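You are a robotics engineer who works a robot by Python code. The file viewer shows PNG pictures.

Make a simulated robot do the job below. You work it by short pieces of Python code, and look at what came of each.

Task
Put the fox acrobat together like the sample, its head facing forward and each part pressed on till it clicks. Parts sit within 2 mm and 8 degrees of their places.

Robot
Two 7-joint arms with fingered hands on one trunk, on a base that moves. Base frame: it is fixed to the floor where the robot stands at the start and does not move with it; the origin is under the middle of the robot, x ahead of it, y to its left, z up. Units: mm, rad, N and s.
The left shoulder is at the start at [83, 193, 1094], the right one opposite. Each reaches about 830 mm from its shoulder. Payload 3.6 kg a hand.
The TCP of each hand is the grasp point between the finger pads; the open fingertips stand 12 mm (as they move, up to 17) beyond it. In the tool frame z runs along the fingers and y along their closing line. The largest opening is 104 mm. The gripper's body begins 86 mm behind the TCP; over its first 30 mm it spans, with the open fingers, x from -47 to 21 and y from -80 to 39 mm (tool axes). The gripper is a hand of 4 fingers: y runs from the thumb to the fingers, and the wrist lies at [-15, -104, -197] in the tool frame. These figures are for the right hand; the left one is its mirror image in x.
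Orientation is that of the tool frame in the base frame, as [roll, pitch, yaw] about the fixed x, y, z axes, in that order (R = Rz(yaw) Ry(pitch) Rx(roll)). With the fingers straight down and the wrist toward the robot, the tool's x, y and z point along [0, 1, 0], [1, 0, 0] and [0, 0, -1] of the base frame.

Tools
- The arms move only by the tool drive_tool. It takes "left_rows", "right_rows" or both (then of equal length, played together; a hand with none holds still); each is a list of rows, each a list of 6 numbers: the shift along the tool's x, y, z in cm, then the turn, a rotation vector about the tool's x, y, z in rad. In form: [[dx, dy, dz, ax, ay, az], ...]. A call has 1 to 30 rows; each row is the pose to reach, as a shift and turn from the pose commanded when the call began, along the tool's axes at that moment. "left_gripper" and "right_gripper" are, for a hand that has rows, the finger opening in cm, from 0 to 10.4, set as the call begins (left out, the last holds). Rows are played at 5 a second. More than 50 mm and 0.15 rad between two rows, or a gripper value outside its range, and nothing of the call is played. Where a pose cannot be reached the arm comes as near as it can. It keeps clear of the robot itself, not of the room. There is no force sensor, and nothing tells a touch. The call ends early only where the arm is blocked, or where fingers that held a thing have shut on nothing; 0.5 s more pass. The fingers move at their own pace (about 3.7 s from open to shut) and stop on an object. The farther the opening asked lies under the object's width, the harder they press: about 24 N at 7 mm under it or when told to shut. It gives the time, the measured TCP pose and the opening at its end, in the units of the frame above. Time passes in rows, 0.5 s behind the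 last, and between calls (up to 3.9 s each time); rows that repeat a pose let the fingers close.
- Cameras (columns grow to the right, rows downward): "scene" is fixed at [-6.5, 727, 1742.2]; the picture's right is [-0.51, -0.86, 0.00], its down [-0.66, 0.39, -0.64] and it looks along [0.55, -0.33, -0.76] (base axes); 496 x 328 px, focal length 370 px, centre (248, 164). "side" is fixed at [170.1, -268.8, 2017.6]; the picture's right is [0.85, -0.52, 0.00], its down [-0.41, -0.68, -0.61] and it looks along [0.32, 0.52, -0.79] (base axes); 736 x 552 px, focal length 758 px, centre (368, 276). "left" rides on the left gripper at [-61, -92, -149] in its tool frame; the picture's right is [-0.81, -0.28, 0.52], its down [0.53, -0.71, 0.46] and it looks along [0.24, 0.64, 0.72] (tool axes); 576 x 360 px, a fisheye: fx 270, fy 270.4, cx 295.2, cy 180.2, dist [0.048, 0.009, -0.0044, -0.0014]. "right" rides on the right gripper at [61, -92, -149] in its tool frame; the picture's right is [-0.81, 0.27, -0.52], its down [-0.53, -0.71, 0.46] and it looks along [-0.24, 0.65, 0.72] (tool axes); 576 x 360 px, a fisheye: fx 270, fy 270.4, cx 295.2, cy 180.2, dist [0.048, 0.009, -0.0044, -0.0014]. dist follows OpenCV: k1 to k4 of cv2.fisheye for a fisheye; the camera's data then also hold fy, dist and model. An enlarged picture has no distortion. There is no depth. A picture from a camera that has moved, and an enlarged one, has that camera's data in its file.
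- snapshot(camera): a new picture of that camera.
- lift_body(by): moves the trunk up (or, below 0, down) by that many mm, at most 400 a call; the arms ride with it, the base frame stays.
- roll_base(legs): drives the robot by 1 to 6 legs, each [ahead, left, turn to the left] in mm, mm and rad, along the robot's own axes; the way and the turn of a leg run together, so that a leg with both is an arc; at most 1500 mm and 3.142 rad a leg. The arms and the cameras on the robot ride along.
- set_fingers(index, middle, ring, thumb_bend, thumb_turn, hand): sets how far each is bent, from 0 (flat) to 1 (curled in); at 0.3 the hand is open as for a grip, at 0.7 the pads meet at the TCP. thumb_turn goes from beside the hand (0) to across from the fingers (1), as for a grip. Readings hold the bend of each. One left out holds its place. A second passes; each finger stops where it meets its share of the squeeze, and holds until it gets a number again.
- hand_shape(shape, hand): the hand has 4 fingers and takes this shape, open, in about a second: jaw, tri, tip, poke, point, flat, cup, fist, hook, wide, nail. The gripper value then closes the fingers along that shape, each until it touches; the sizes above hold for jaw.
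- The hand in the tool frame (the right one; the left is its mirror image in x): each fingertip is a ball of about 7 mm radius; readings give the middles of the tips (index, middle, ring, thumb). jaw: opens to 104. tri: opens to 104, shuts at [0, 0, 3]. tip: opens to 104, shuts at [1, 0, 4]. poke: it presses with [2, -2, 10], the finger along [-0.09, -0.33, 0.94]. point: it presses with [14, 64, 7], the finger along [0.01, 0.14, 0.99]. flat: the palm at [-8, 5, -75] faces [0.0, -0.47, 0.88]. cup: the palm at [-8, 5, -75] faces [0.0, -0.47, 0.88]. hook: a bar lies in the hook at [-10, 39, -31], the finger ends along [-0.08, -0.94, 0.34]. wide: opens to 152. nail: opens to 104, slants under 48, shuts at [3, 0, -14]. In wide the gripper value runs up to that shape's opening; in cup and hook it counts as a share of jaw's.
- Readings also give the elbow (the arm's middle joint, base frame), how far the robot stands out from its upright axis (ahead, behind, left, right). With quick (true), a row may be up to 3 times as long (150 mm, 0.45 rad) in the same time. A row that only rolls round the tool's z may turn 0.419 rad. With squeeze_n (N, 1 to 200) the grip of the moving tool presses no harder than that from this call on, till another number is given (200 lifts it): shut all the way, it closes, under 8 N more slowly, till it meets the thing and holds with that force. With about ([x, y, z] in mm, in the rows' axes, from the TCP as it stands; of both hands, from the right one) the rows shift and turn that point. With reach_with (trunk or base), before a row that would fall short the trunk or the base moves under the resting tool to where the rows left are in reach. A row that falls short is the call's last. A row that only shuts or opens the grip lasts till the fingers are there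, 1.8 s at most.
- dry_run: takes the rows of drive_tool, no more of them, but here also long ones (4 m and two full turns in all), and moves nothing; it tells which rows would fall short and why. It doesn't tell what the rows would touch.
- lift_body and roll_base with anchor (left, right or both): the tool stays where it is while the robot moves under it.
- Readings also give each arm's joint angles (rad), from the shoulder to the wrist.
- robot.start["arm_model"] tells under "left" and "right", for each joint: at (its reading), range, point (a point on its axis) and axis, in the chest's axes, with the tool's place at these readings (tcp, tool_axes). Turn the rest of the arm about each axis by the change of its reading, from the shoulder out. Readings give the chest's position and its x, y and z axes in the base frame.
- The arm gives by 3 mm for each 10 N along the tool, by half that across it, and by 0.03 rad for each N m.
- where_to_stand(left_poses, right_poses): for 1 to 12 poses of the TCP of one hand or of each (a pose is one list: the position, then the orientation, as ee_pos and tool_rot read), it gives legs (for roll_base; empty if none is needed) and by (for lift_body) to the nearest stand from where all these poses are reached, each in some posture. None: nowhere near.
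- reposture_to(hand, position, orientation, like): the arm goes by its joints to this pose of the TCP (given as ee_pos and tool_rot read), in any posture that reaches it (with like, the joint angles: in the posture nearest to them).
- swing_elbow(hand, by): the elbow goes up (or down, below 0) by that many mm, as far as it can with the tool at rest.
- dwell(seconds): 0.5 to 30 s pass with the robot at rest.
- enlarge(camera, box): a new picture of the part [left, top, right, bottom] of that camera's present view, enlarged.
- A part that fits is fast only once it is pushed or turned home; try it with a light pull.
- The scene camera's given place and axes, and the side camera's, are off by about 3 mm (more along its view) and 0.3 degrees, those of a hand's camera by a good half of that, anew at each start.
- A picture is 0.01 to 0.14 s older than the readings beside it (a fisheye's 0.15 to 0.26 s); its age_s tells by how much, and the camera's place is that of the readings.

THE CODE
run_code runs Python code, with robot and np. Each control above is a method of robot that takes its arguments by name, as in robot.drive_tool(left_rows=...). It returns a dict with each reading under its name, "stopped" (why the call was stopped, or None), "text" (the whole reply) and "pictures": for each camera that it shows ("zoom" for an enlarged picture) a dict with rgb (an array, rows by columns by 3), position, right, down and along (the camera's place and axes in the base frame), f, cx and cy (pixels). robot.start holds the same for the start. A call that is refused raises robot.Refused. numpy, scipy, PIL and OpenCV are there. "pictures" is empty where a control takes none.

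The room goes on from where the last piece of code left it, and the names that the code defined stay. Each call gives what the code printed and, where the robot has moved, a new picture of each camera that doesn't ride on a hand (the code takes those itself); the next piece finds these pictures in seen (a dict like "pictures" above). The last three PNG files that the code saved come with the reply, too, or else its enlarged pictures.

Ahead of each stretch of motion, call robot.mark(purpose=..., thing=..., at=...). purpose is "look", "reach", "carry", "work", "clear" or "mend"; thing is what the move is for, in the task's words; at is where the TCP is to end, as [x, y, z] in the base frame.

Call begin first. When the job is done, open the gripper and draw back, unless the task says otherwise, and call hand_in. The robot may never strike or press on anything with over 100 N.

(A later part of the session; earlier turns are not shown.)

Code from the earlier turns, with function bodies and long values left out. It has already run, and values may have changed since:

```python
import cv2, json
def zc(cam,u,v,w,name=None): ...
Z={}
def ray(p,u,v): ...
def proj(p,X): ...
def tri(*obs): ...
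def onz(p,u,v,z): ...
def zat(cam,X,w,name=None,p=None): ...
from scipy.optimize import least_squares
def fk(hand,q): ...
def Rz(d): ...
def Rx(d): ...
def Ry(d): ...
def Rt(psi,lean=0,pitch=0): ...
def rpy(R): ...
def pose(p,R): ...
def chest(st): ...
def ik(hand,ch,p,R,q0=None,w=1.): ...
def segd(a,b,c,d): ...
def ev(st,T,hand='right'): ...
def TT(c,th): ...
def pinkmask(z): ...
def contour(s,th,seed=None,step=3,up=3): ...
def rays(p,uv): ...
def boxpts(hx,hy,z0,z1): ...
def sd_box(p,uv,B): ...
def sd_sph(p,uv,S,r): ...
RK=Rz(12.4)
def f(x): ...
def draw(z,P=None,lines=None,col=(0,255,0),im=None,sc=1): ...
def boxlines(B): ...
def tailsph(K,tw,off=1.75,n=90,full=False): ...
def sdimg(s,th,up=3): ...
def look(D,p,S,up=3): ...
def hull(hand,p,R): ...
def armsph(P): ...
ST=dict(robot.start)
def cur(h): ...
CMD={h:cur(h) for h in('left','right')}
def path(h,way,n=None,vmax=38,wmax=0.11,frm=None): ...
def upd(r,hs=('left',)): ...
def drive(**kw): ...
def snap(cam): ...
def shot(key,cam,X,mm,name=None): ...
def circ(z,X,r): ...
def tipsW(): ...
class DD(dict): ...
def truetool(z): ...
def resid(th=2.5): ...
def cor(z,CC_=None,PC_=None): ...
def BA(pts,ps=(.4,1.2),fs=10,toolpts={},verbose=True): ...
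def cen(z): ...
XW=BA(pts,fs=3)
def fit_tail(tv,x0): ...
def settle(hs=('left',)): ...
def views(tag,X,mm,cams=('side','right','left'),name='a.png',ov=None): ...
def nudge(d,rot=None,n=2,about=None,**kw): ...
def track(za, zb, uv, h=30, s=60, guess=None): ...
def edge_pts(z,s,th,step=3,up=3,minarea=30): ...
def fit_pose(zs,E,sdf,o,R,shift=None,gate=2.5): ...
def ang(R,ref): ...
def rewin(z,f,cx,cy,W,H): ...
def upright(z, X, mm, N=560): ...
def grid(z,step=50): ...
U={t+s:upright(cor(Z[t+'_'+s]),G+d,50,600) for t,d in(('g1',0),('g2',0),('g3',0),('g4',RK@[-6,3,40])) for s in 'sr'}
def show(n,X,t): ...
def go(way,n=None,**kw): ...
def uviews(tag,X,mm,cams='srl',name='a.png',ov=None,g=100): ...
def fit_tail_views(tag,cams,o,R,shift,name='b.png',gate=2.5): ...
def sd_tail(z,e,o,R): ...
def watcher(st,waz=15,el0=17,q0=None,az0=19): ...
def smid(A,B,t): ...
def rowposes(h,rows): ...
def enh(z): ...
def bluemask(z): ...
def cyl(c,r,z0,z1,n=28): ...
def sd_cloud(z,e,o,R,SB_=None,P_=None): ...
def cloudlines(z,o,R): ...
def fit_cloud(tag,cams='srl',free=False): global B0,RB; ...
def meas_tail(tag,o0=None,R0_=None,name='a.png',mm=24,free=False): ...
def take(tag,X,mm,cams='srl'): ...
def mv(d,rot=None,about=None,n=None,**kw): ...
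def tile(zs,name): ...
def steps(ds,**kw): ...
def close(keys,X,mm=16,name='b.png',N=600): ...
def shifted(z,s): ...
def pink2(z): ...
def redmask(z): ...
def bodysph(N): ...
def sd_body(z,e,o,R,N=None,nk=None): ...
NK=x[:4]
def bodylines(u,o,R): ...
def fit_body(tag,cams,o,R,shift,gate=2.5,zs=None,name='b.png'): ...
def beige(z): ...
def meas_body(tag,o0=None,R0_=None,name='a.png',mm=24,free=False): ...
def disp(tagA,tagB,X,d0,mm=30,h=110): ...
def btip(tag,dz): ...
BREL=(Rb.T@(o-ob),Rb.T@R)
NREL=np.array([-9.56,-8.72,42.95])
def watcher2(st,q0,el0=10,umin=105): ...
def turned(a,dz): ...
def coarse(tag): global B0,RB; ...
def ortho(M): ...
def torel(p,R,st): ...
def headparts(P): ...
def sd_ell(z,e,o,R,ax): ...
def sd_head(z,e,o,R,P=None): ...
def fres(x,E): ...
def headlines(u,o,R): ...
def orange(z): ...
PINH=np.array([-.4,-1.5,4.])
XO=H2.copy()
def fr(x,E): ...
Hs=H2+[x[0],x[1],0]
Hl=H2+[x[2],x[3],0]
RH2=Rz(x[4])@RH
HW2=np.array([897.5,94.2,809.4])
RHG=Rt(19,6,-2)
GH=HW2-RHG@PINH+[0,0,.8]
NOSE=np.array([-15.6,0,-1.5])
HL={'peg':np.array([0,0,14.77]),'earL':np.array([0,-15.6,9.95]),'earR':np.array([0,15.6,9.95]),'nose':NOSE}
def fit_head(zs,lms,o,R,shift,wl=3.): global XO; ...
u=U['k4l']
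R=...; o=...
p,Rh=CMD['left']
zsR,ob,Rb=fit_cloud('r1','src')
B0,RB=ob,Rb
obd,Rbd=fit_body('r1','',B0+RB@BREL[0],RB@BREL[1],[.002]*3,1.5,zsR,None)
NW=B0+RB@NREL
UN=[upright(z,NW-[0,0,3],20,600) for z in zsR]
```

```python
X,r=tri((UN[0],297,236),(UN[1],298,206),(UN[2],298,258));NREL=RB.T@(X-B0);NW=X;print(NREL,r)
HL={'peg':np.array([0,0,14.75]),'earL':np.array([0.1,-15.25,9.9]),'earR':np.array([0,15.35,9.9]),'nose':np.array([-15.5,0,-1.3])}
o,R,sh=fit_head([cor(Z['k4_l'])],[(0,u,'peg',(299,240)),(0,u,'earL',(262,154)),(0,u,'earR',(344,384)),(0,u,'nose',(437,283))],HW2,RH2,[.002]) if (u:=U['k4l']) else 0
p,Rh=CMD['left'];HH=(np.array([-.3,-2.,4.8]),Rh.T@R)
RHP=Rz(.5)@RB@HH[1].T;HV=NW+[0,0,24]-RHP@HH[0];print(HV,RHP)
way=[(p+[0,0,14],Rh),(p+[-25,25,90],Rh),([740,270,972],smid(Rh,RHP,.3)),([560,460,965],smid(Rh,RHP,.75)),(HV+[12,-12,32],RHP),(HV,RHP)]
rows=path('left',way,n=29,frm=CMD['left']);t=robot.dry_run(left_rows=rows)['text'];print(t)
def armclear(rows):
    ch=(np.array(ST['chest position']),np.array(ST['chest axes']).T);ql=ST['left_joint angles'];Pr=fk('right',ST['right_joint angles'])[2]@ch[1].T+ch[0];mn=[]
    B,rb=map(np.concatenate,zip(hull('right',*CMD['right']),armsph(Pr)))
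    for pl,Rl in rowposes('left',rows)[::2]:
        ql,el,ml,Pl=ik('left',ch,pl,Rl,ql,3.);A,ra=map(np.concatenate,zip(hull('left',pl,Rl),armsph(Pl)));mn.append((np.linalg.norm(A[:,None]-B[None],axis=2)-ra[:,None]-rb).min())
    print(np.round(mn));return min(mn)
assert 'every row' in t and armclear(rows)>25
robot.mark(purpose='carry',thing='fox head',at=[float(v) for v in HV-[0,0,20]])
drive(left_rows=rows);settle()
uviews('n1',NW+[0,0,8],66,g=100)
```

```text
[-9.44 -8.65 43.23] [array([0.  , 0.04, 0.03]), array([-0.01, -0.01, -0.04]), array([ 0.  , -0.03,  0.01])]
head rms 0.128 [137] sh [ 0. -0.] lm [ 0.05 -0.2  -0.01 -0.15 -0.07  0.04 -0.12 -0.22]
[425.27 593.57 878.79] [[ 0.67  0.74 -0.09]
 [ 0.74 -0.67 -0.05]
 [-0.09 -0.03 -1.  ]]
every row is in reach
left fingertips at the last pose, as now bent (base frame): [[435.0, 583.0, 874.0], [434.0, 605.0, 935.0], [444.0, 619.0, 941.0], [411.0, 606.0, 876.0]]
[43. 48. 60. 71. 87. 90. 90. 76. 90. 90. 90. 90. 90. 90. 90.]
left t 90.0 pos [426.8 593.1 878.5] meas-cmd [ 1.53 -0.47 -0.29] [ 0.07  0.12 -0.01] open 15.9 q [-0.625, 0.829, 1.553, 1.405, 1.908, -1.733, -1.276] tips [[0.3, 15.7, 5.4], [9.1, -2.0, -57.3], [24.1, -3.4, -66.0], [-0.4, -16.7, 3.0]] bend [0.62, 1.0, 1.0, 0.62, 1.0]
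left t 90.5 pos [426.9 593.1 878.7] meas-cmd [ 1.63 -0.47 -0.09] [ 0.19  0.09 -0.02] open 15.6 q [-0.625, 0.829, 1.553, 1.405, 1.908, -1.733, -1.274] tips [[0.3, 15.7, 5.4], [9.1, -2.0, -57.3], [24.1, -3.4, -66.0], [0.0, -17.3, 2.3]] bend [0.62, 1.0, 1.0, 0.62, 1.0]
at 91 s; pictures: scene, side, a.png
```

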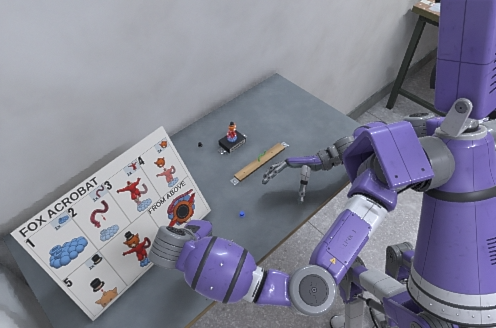

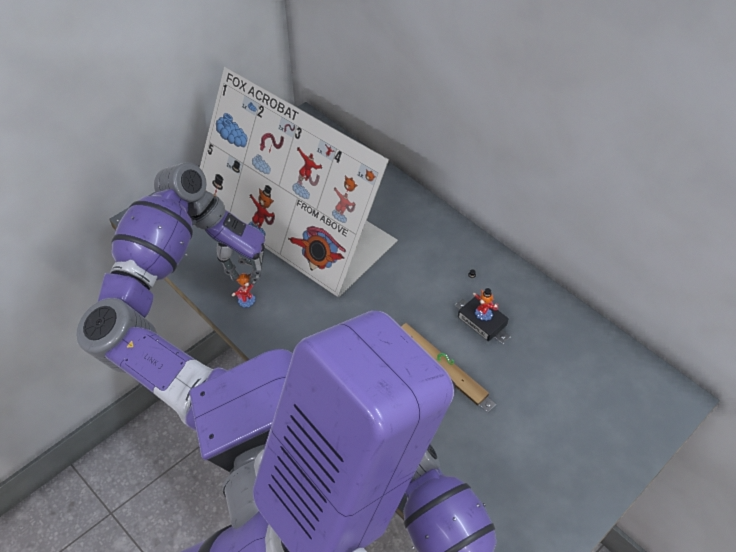

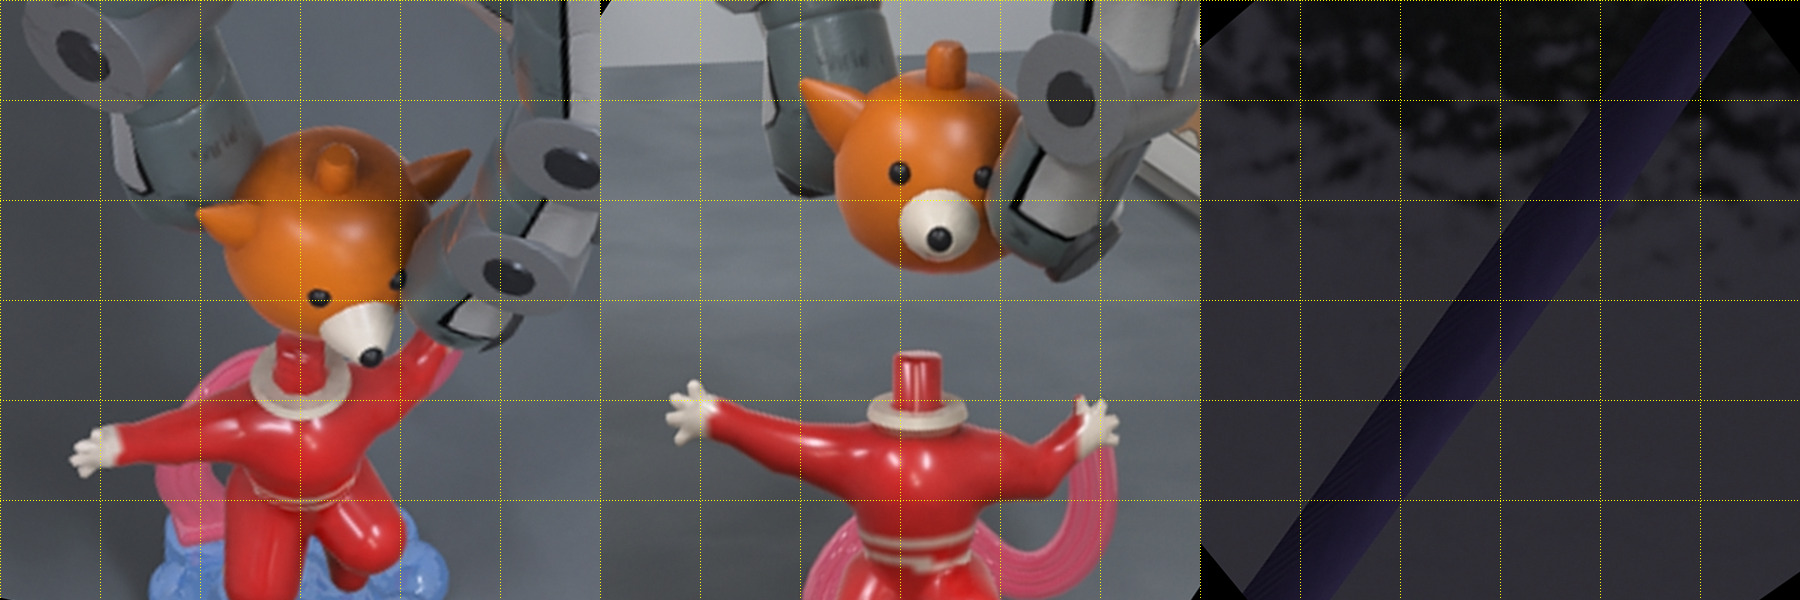

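```python
def regist(tag,X=None,mm=44,h=110):
    # shift the side and low cameras so that the body matches the reference pictures
    X=NW-[0,0,24] if X is None else X;out=[]
    for c,zr in zip('sr',zsR):
        z=cor(Z[tag+'_'+c]);ua=upright(zr,X,mm,440);ub=upright(z,X,mm,440)
        q=np.array(track(dict(ua,f=ub['f']),ub,(220,220),h,70,guess=(220,220)));d=(q-220)*mm/440
        v=d[0]*ub['right']+d[1]*ub['down'];print(c,'shift',d);out.append((z,v))
    return out
take('n1w',NW+[0,0,-3],105,cams='sr')
rg=regist('n1w');zs=[rg[0][0],dict(rg[1][0],position=rg[1][0]['position']-rg[1][1])]
us=U['n1s'];ur=dict(U['n1r'],position=U['n1r']['position']-rg[1][1]);print(proj(ur,NW),proj(us,NW))
lms=[(0,us,'peg',(337,157)),(0,us,'earR',(197,214)),(0,us,'earL',(469,152)),(0,us,'nose',(371,357)),(1,ur,'peg',(346,44)),(1,ur,'earR',(202,82)),(1,ur,'nose',(339,239))]
o,R,sh=fit_head(zs,lms,NW+[2.5,0,22],RB,[.002,.002])
print('hole rel neck',RB.T@(o+R@[0,0,-9]-NW),'tilt',ang(R,RB))
tile([dict(rgb=draw(u,None,headlines(u,o,R)+[cyl([0,0],2.75,0,0)@RB.T+NW,cyl([0,0],2.75,-9,-9)@R.T+o])) for u in[upright(z,NW+[0,0,14],50,800) for z in zs]],'a.png')
```

```text
s shift [ 0.07 -0.07]
r shift [ 1.97 -1.43]
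[317.82 356.51] [300.   344.38]
head rms 0.158 [133, 100] sh [ 0. -0. -0.  0.] lm [-0.04  0.17  0.19  0.01 -0.36 -0.02 -0.19 -0.24  0.03  0.05 -0.04 -0.14  0.02 -0.27]
hole rel neck [-0.89 -2.   12.49] tilt [ 2.83 -5.95  4.12]
at 91 s; pictures: a.png
```

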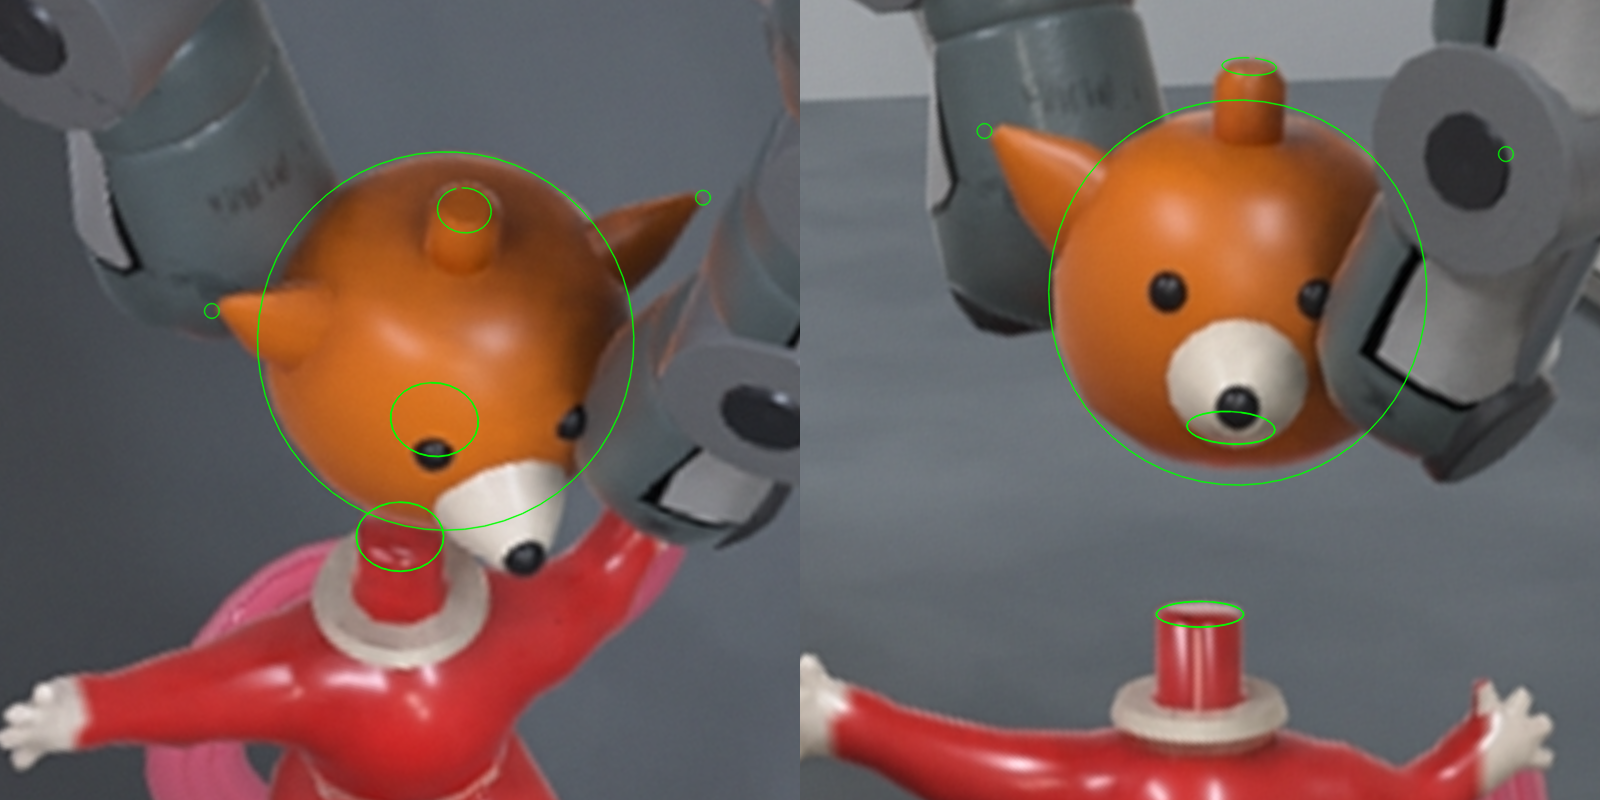

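```python
cs=[cor(Z['samp_'+c]) for c in 'sclr']
eR=tri(*[(z,*q) for z,q in zip(cs,[(298,189),(261,127),(260,243),(302,228)])])[0];eL=tri(*[(z,*q) for z,q in zip(cs,[(354,232),(282,110),(283,221),(337,251)])])[0]
cS=(XW['sear1']+XW['sear2'])/2-[0,0,9.9]
print([RK.T@(X-cS) for X in(eR,eL,XW['snose'],XW['shat'],XW['sear1'],XW['sear2'])])
a,b=RK.T@(eR-cS),RK.T@(eL-cS);HL['eyeR']=(a+b*[1,-1,1])/2;HL['eyeL']=HL['eyeR']*[1,-1,1];HL['nose']=np.array([-15.55,0,-1.5])
def fit_lm(lms,o,R):
    def f(x):
        M=cv2.Rodrigues(x[3:]/15)[0]@R
        return np.concatenate([(proj(u,o+x[:3]+M@HL[k])-px)*np.linalg.norm(o-u['position'])/u['f'] for u,k,px in lms])
    s=least_squares(f,np.zeros(6));print('res',s.fun);return o+s.x[:3],cv2.Rodrigues(s.x[3:]/15)[0]@R
us,ur=[upright(z,NW+[0,0,14],50,800) for z in zs]
o,R=fit_lm([(us,'peg',(463,206)),(us,'earR',(223,304)),(us,'earL',(695,195)),(us,'nose',(524,557)),(us,'eyeR',(433,454)),(us,'eyeL',(574,422)),
(ur,'peg',(450,66)),(ur,'earR',(196,132)),(ur,'nose',(437,408)),(ur,'eyeR',(368,292)),(ur,'eyeL',(517,299))],o,R)
print('hole rel neck',RB.T@(o+R@[0,0,-9]-NW),'centre',RB.T@(o-NW),'tilt',ang(R,RB))
REFH=(us,ur,o.copy(),R.copy())
```

```text
[array([-10.12,   4.58,   3.75]), array([-9.41, -4.25,  3.21]), array([-15.63,   0.23,  -1.56]), array([-0.67,  0.1 , 23.07]), array([-0.01, 15.42, 10.06]), array([  0.01, -15.42,   9.74])]
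res [ 0.13  0.19  0.01  0.12 -0.07  0.16 -0.04 -0.08 -0.02 -0.12 -0.34 -0.07  0.03  0.03  0.14  0.07  0.14 -0.13  0.12  0.01 -0.07 -0.12]
hole rel neck [-0.83 -2.44 12.48] centre [-1.73 -2.78 21.43] tilt [ 1.98 -5.8   3.36]
at 91 s; pictures: none, as the robot has not moved
```

```python
mv(-RB.T@(o-NW)+[0,0,11.3],rot=[-2.2,5.8,-3.0],about=o,n=5);settle()
def headviews(tag,dz,name='a.png',mm=50):
    take(tag,NW+[0,0,-3],105,cams='sr')
    rg=regist(tag);zs=[rg[0][0],dict(rg[1][0],position=rg[1][0]['position']-rg[1][1])]
    uu=[upright(z,NW+[0,0,dz],mm,800) for z in zs];tile([grid(u,100) for u in uu],name);return uu
us,ur=headviews('n2',8)
```

```text
left t 92.1 pos [423.3 595.8 868.3] meas-cmd [ 0.93 -0.37 -0.2 ] [ 0.01 -0.1   0.12] open 15.6 q [-0.607, 0.874, 1.497, 1.244, 1.995, -1.787, -1.4] tips [[0.3, 15.7, 5.4], [9.1, -2.0, -57.3], [24.1, -3.4, -66.0], [0.0, -17.3, 2.3]] bend [0.62, 1.0, 1.0, 0.62, 1.0]
left t 92.6 pos [423.3 595.9 868.3] meas-cmd [ 0.93 -0.27 -0.2 ] [ 0.01 -0.1   0.12] open 14.8 q [-0.606, 0.873, 1.497, 1.244, 1.995, -1.787, -1.4] tips [[0.2, 14.3, 3.7], [9.1, -2.0, -57.3], [24.1, -3.4, -66.0], [0.4, -18.6, 2.9]] bend [0.63, 1.0, 1.0, 0.63, 1.0]
s shift [0.08 0.  ]
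r shift [ 1.98 -1.4 ]
at 93 s; pictures: scene, side, a.png
```

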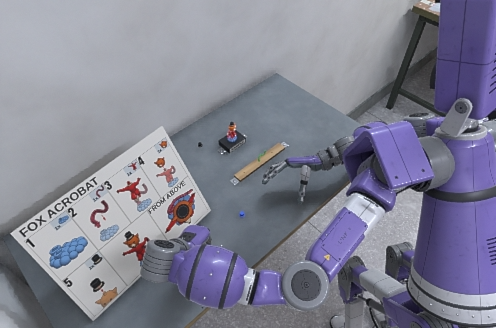

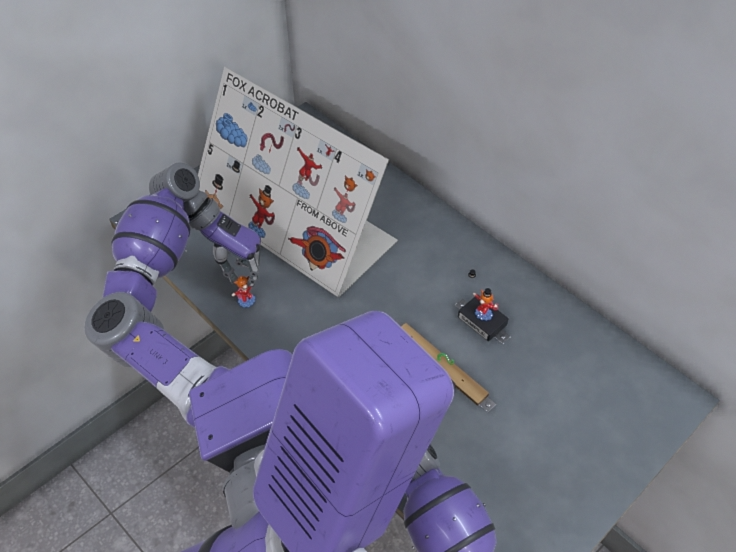

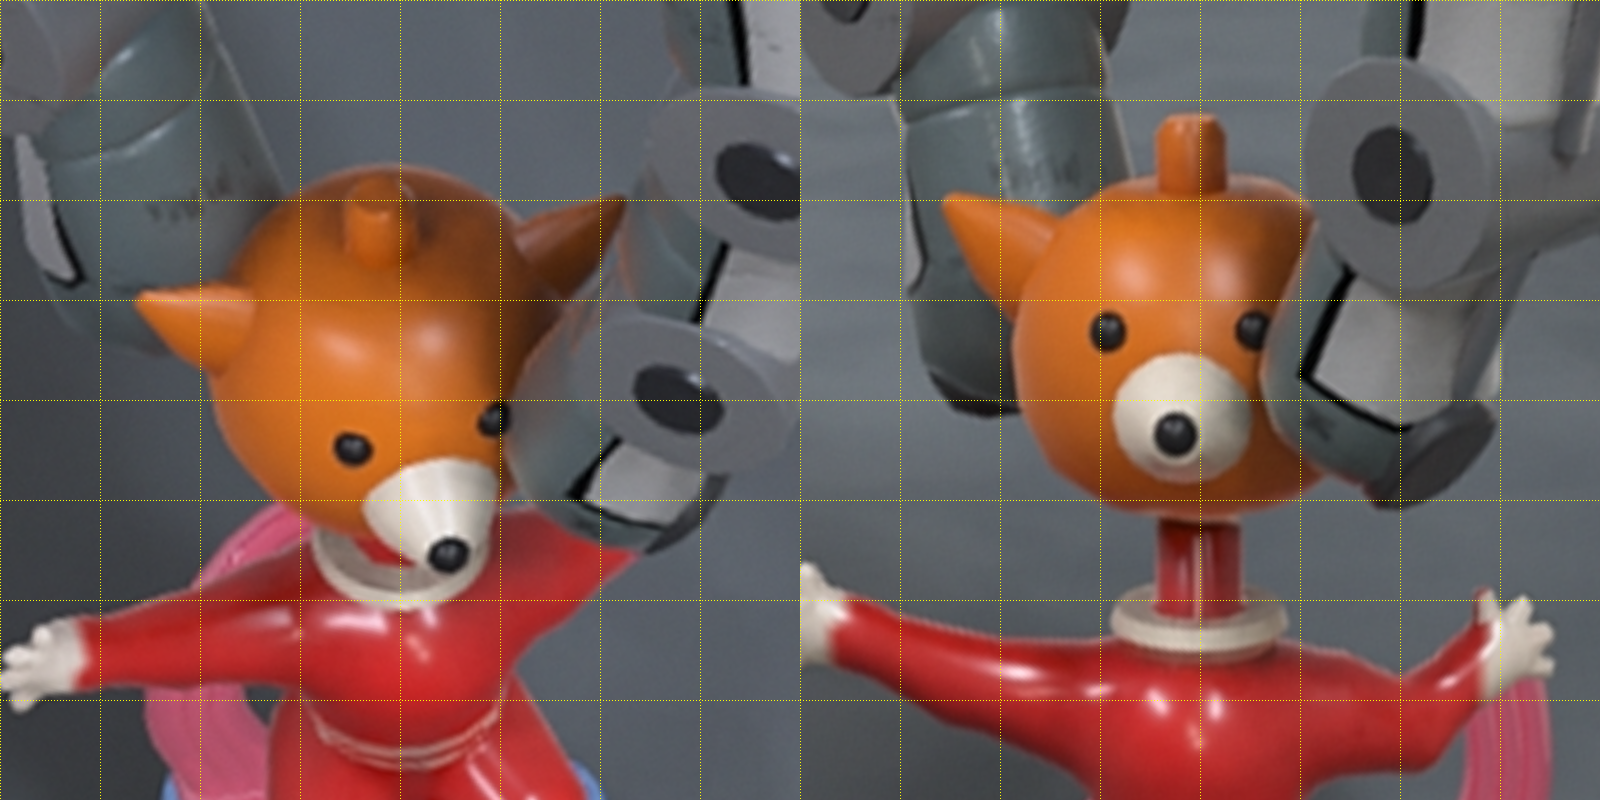

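```python
LM2=[('s','peg',(377,194)),('s','earR',(138,301)),('s','earL',(621,200)),('s','nose',(449,555)),('s','eyeR',(353,449)),('s','eyeL',(495,419)),
('r','peg',(390,120)),('r','earR',(146,199)),('r','nose',(375,434)),('r','eyeR',(308,331)),('r','eyeL',(454,330))]
o,R=fit_lm([({'s':us,'r':ur}[c],k,px) for c,k,px in LM2],NW+[0,0,11],RB)
def hrep(): print('hole rel neck',RB.T@(o+R@[0,0,-9]-NW),'centre',RB.T@(o-NW),'tilt',ang(R,RB))
hrep();REFH=(us,ur,o.copy(),R.copy())
def track_head(us,ur,o0,R0_):
    lms=[]
    for c,k,px in LM2:
        ref,u=(REFH[0],us) if c=='s' else (REFH[1],ur)
        g=proj(u,o0+R0_@HL[k]);lms.append((u,k,track(dict(ref,f=u['f']),u,px,22,26,guess=g)))
    return fit_lm(lms,o0,R0_)
```

```text
res [ 0.04  0.36  0.17  0.02 -0.12 -0.03 -0.1  -0.1   0.01 -0.08 -0.23 -0.03  0.01  0.    0.1   0.01  0.05 -0.15  0.11  0.03 -0.03  0.01]
hole rel neck [1.2  0.05 1.68] centre [ 1.69  0.33 10.66] tilt [-1.82  3.1  -0.57]
at 93 s; pictures: none, as the robot has not moved
```

```python
settle();us,ur=headviews('n3',8);o,R=track_head(us,ur,o,R);hrep()
```

```text
left t 93.1 pos [423.3 595.9 868.3] meas-cmd [ 0.93 -0.27 -0.2 ] [ 0.01 -0.1   0.12] open 14.3 q [-0.606, 0.873, 1.497, 1.244, 1.995, -1.787, -1.4] tips [[-1.3, 14.8, 3.7], [9.1, -2.0, -57.3], [24.1, -3.4, -66.0], [0.3, -19.0, 3.1]] bend [0.63, 1.0, 1.0, 0.63, 1.0]
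s shift [ 0.04 -0.01]
r shift [ 1.98 -1.41]
res [-0.05  0.33  0.17  0.06  0.06 -0.11 -0.08 -0.09 -0.   -0.06 -0.24 -0.03  0.01  0.06  0.06 -0.05  0.03 -0.15  0.09  0.02 -0.04  0.05]
hole rel neck [0.41 0.3  1.73] centre [ 1.    0.52 10.71] tilt [-1.41  3.75 -0.33]
at 93 s; pictures: scene, side, a.png
```

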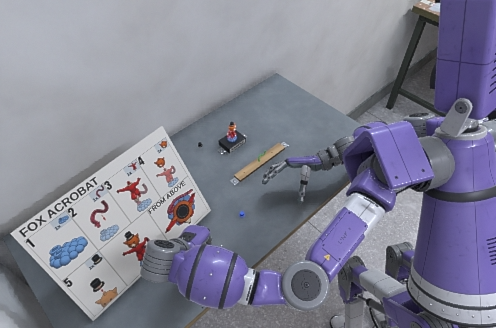

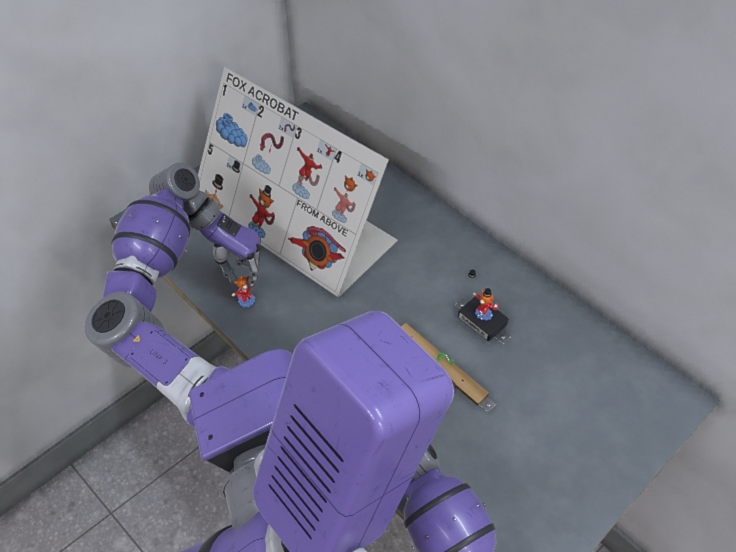

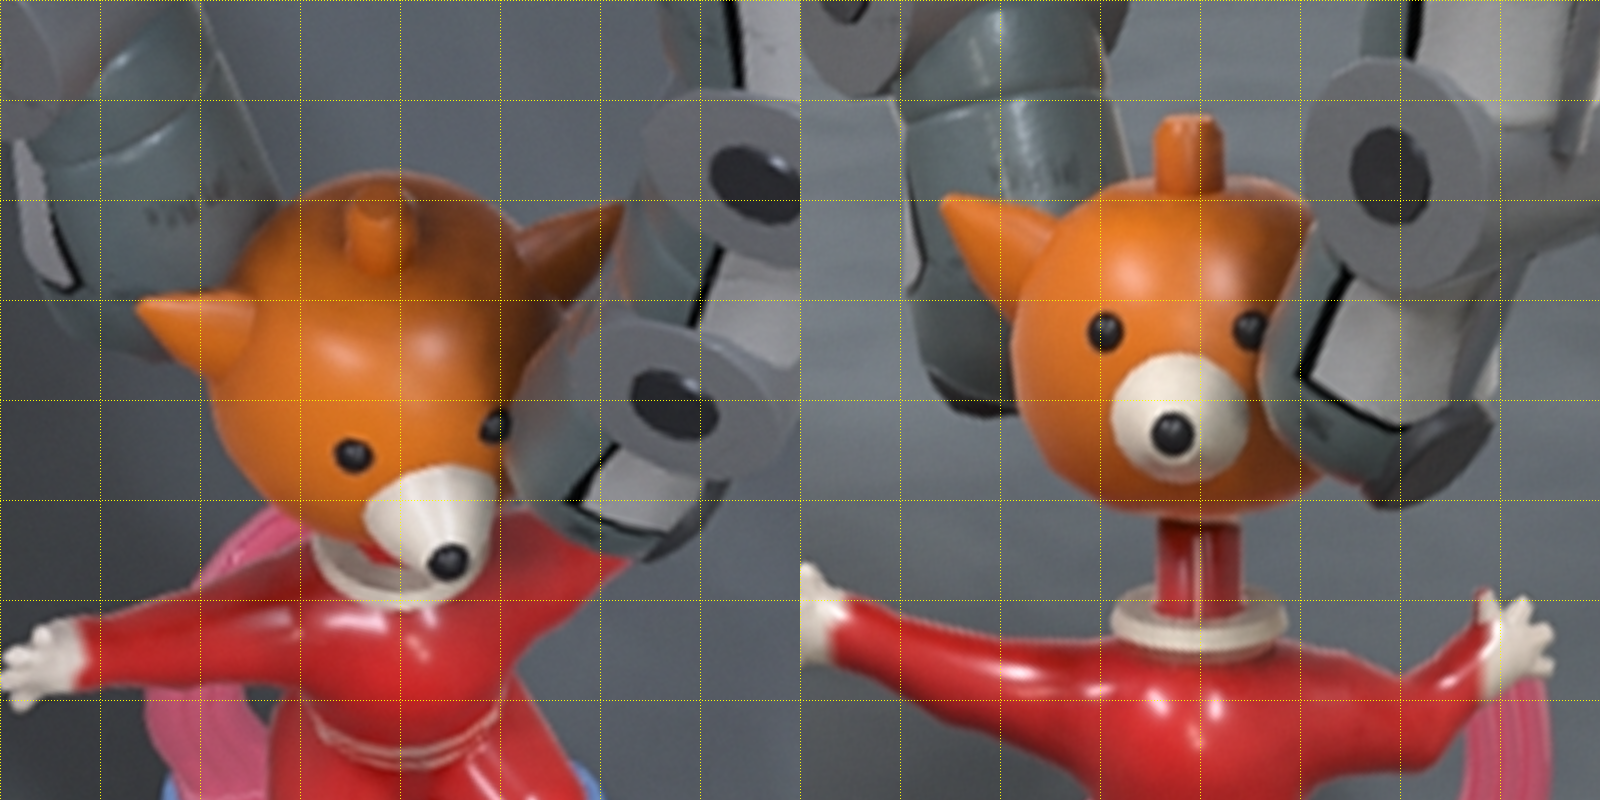

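```python
mv([-.4,-.3,0],rot=[1.2,-3.2,.5],about=o+R@[0,0,-9],n=3);settle()
us,ur=headviews('n4',8);o,R=track_head(us,ur,NW+[0,0,10.7],RB);hrep()
```

```text
left t 94.1 pos [423.2 596.7 869.4] meas-cmd [0.23 1.89 0.85] [ 0.04 -0.12  0.02] open 14.3 q [-0.623, 0.85, 1.511, 1.323, 1.955, -1.751, -1.365] tips [[-1.3, 14.8, 3.7], [9.1, -2.0, -57.3], [24.1, -3.4, -66.0], [0.3, -19.0, 3.1]] bend [0.63, 1.0, 1.0, 0.63, 1.0]
left t 94.6 pos [423.9 594.  868.4] meas-cmd [ 0.93 -0.81 -0.15] [-0.04 -0.2  -0.08] open 14.3 q [-0.623, 0.85, 1.51, 1.323, 1.957, -1.751, -1.365] tips [[-1.3, 14.8, 3.7], [9.1, -2.0, -57.3], [24.1, -3.4, -66.0], [0.3, -19.0, 3.1]] bend [0.63, 1.0, 1.0, 0.63, 1.0]
s shift [ 0.02 -0.09]
r shift [ 2.02 -1.41]
res [-0.05  0.36  0.11  0.07 -0.13  0.04 -0.17 -0.1  -0.04 -0.03 -0.28 -0.01  0.07  0.    0.19  0.    0.12 -0.16  0.16  0.01  0.05 -0.07]
hole rel neck [-0.27  0.17  1.55] centre [-0.3   0.2  10.55] tilt [-0.2  -0.22 -0.04]
at 95 s; pictures: scene, side, a.png
```

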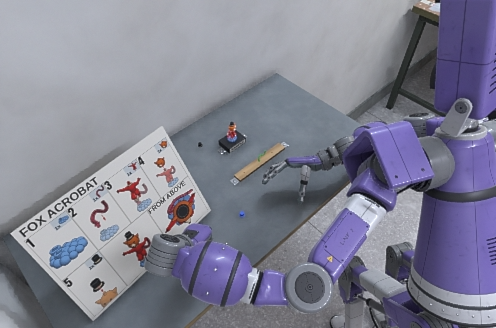

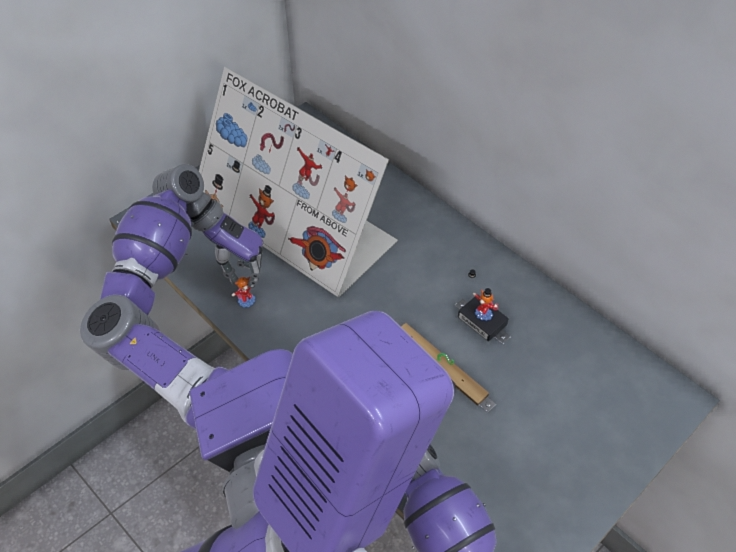

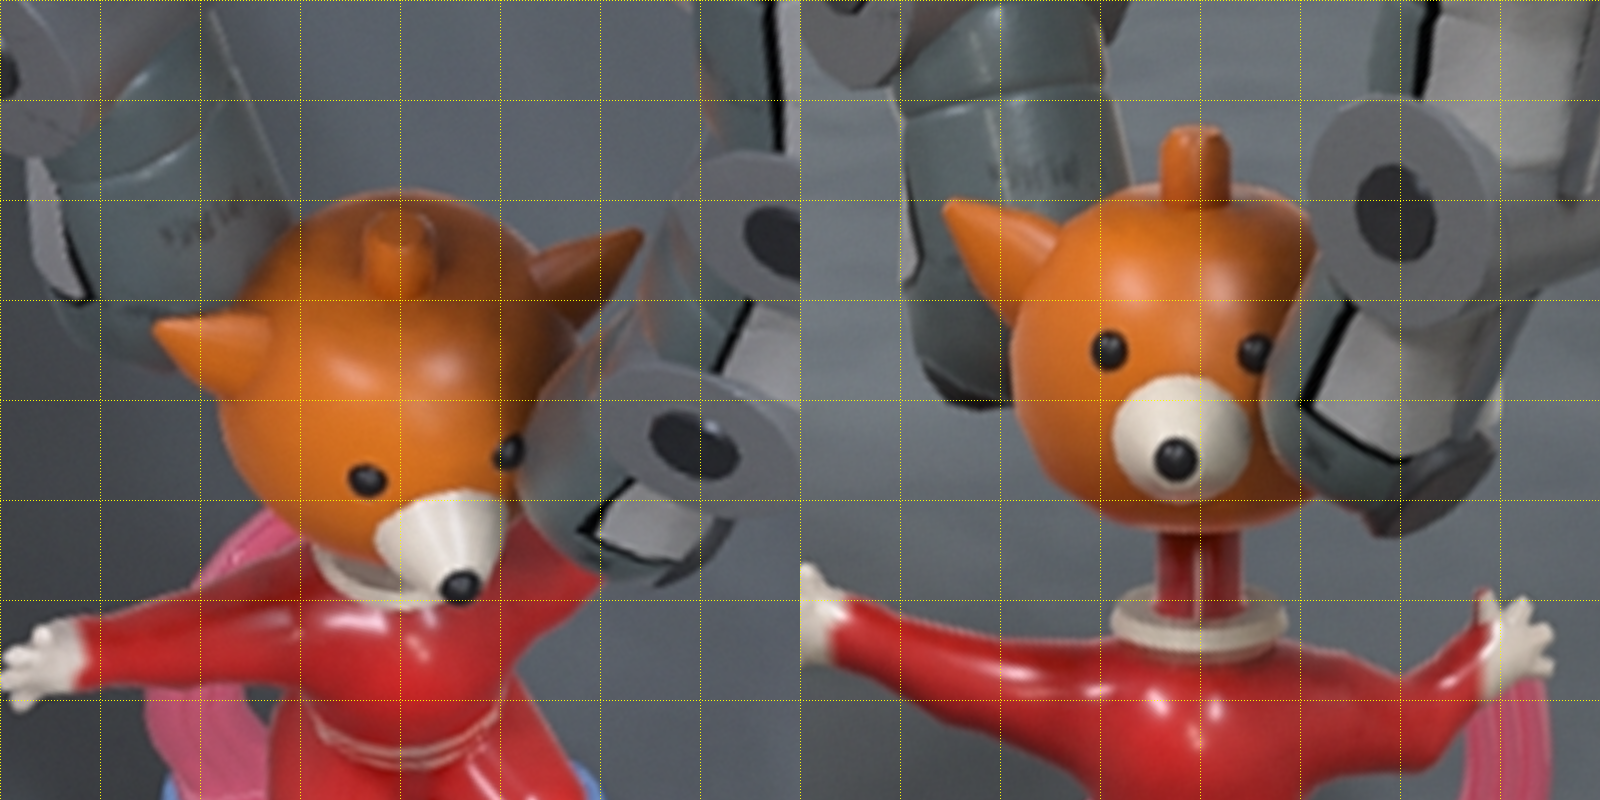

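```python
steps([[.2,-.15,-.6],[.2,-.15,-1.6],[.2,-.15,-2.7],[.2,-.15,-3.8]]);settle()
us,ur=headviews('n5',6);o,R=track_head(us,ur,NW+[0,0,7.5],RB);hrep()
```

```text
left t 95.6 pos [423.4 595.1 864.5] meas-cmd [ 0.28  0.09 -0.25] [ 0.04 -0.12  0.02] open 14.3 q [-0.618, 0.848, 1.499, 1.319, 1.953, -1.747, -1.372] tips [[-1.3, 14.8, 3.7], [9.1, -2.0, -57.3], [24.1, -3.4, -66.0], [0.3, -19.0, 3.1]] bend [0.63, 1.0, 1.0, 0.63, 1.0]
left t 96.1 pos [423.8 594.9 865. ] meas-cmd [ 0.68 -0.11  0.25] [-0.04 -0.2  -0.08] open 14.3 q [-0.618, 0.85, 1.501, 1.319, 1.953, -1.747, -1.37] tips [[-1.3, 14.8, 3.7], [9.1, -2.0, -57.3], [24.1, -3.4, -66.0], [0.3, -19.0, 3.1]] bend [0.63, 1.0, 1.0, 0.63, 1.0]
s shift [-0.36  0.19]
r shift [ 1.44 -1.35]
res [ 0.25  0.19  0.37 -0.03  0.03 -0.09  0.12 -0.24  0.2  -0.17 -0.05 -0.15 -0.19  0.14 -0.18  0.1  -0.19 -0.09 -0.14  0.09 -0.27  0.08]
hole rel neck [ 0.01  0.18 -2.01] centre [0.06 0.14 6.99] tilt [0.25 0.31 0.34]
at 96 s; pictures: scene, side, a.png
```

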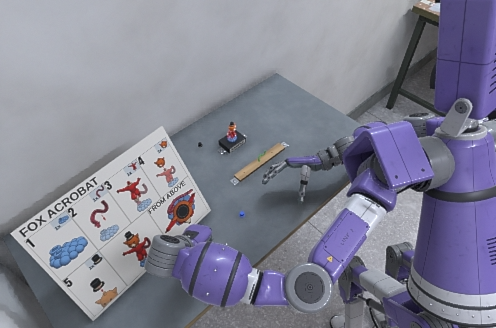

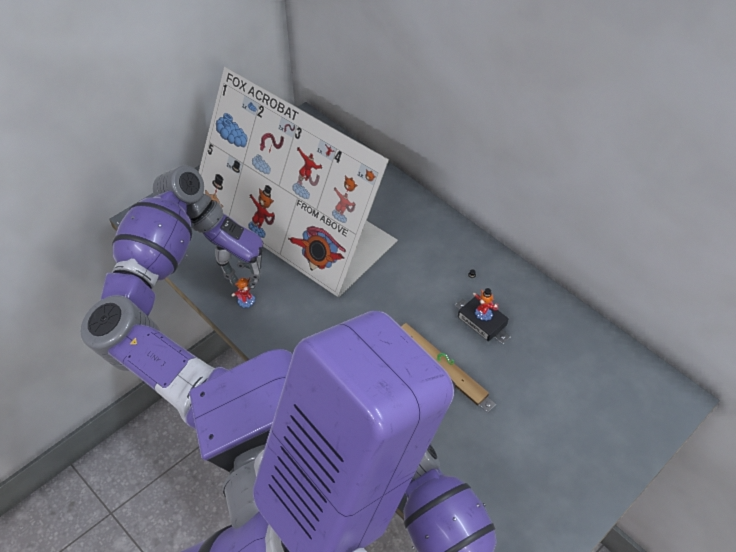

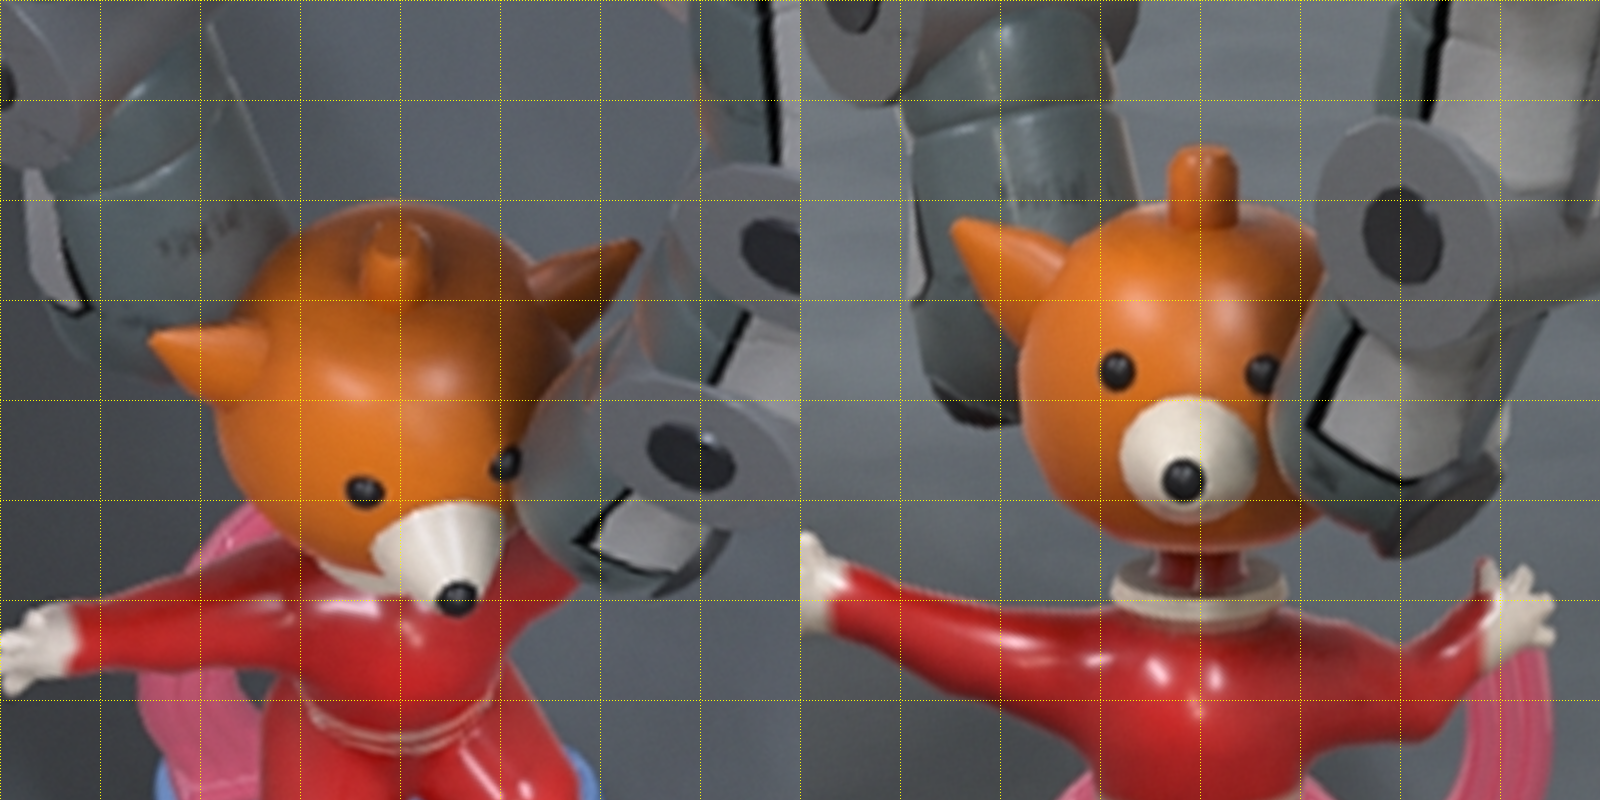

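```python
def headviews(tag,dz,name='a.png',mm=50):
    take(tag,NW+[0,0,-3],105,cams='sr')
    rg=regist(tag);zs=[dict(z,position=z['position']-v) for z,v in rg]
    uu=[upright(z,NW+[0,0,dz],mm,800) for z in zs];tile(uu,name);tile([upright(z,NW+[0,0,-12],90,700) for z in zs],'b.png');return uu
robot.mark(purpose='work',thing='fox head',at=[float(v) for v in CMD['left'][0]-[0,0,3.5]])
steps([[0,0,-1.2],[0,0,-2.4],[0,0,-3.6],[0,0,-4.7]]);settle()
us,ur=headviews('n6',4);o,R=track_head(us,ur,NW+[0,0,4],RB);hrep()
```

```text
left t 97.1 pos [422.7 594.5 860.9] meas-cmd [-0.42 -0.5   0.85] [ 0.04 -0.12 -0.1 ] open 14.9 q [-0.611, 0.848, 1.489, 1.318, 1.95, -1.74, -1.377] tips [[-1.3, 14.8, 3.7], [9.1, -2.0, -57.3], [24.1, -3.4, -66.0], [0.3, -19.0, 3.1]] bend [0.63, 1.0, 1.0, 0.63, 1.0]
left t 97.6 pos [422.5 594.6 860.5] meas-cmd [-0.62 -0.4   0.45] [ 0.04 -0.12 -0.1 ] open 14.9 q [-0.611, 0.848, 1.489, 1.318, 1.95, -1.74, -1.377] tips [[-1.3, 14.8, 3.7], [9.1, -2.0, -57.3], [24.1, -3.4, -66.0], [0.3, -19.0, 3.1]] bend [0.63, 1.0, 1.0, 0.63, 1.0]
s shift [-0.1   0.47]
r shift [ 1.57 -1.18]
res [ 0.03  0.26  0.16  0.06 -0.08  0.05 -0.07 -0.15  0.05 -0.06 -0.22 -0.06  0.    0.04  0.1   0.03  0.05 -0.13  0.09  0.02 -0.09 -0.03]
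hole rel neck [ 0.45 -0.01 -5.31] centre [0.26 0.01 3.69] tilt [-0.11 -1.22  0.13]
at 98 s; pictures: scene, side, a.png, b.png
```

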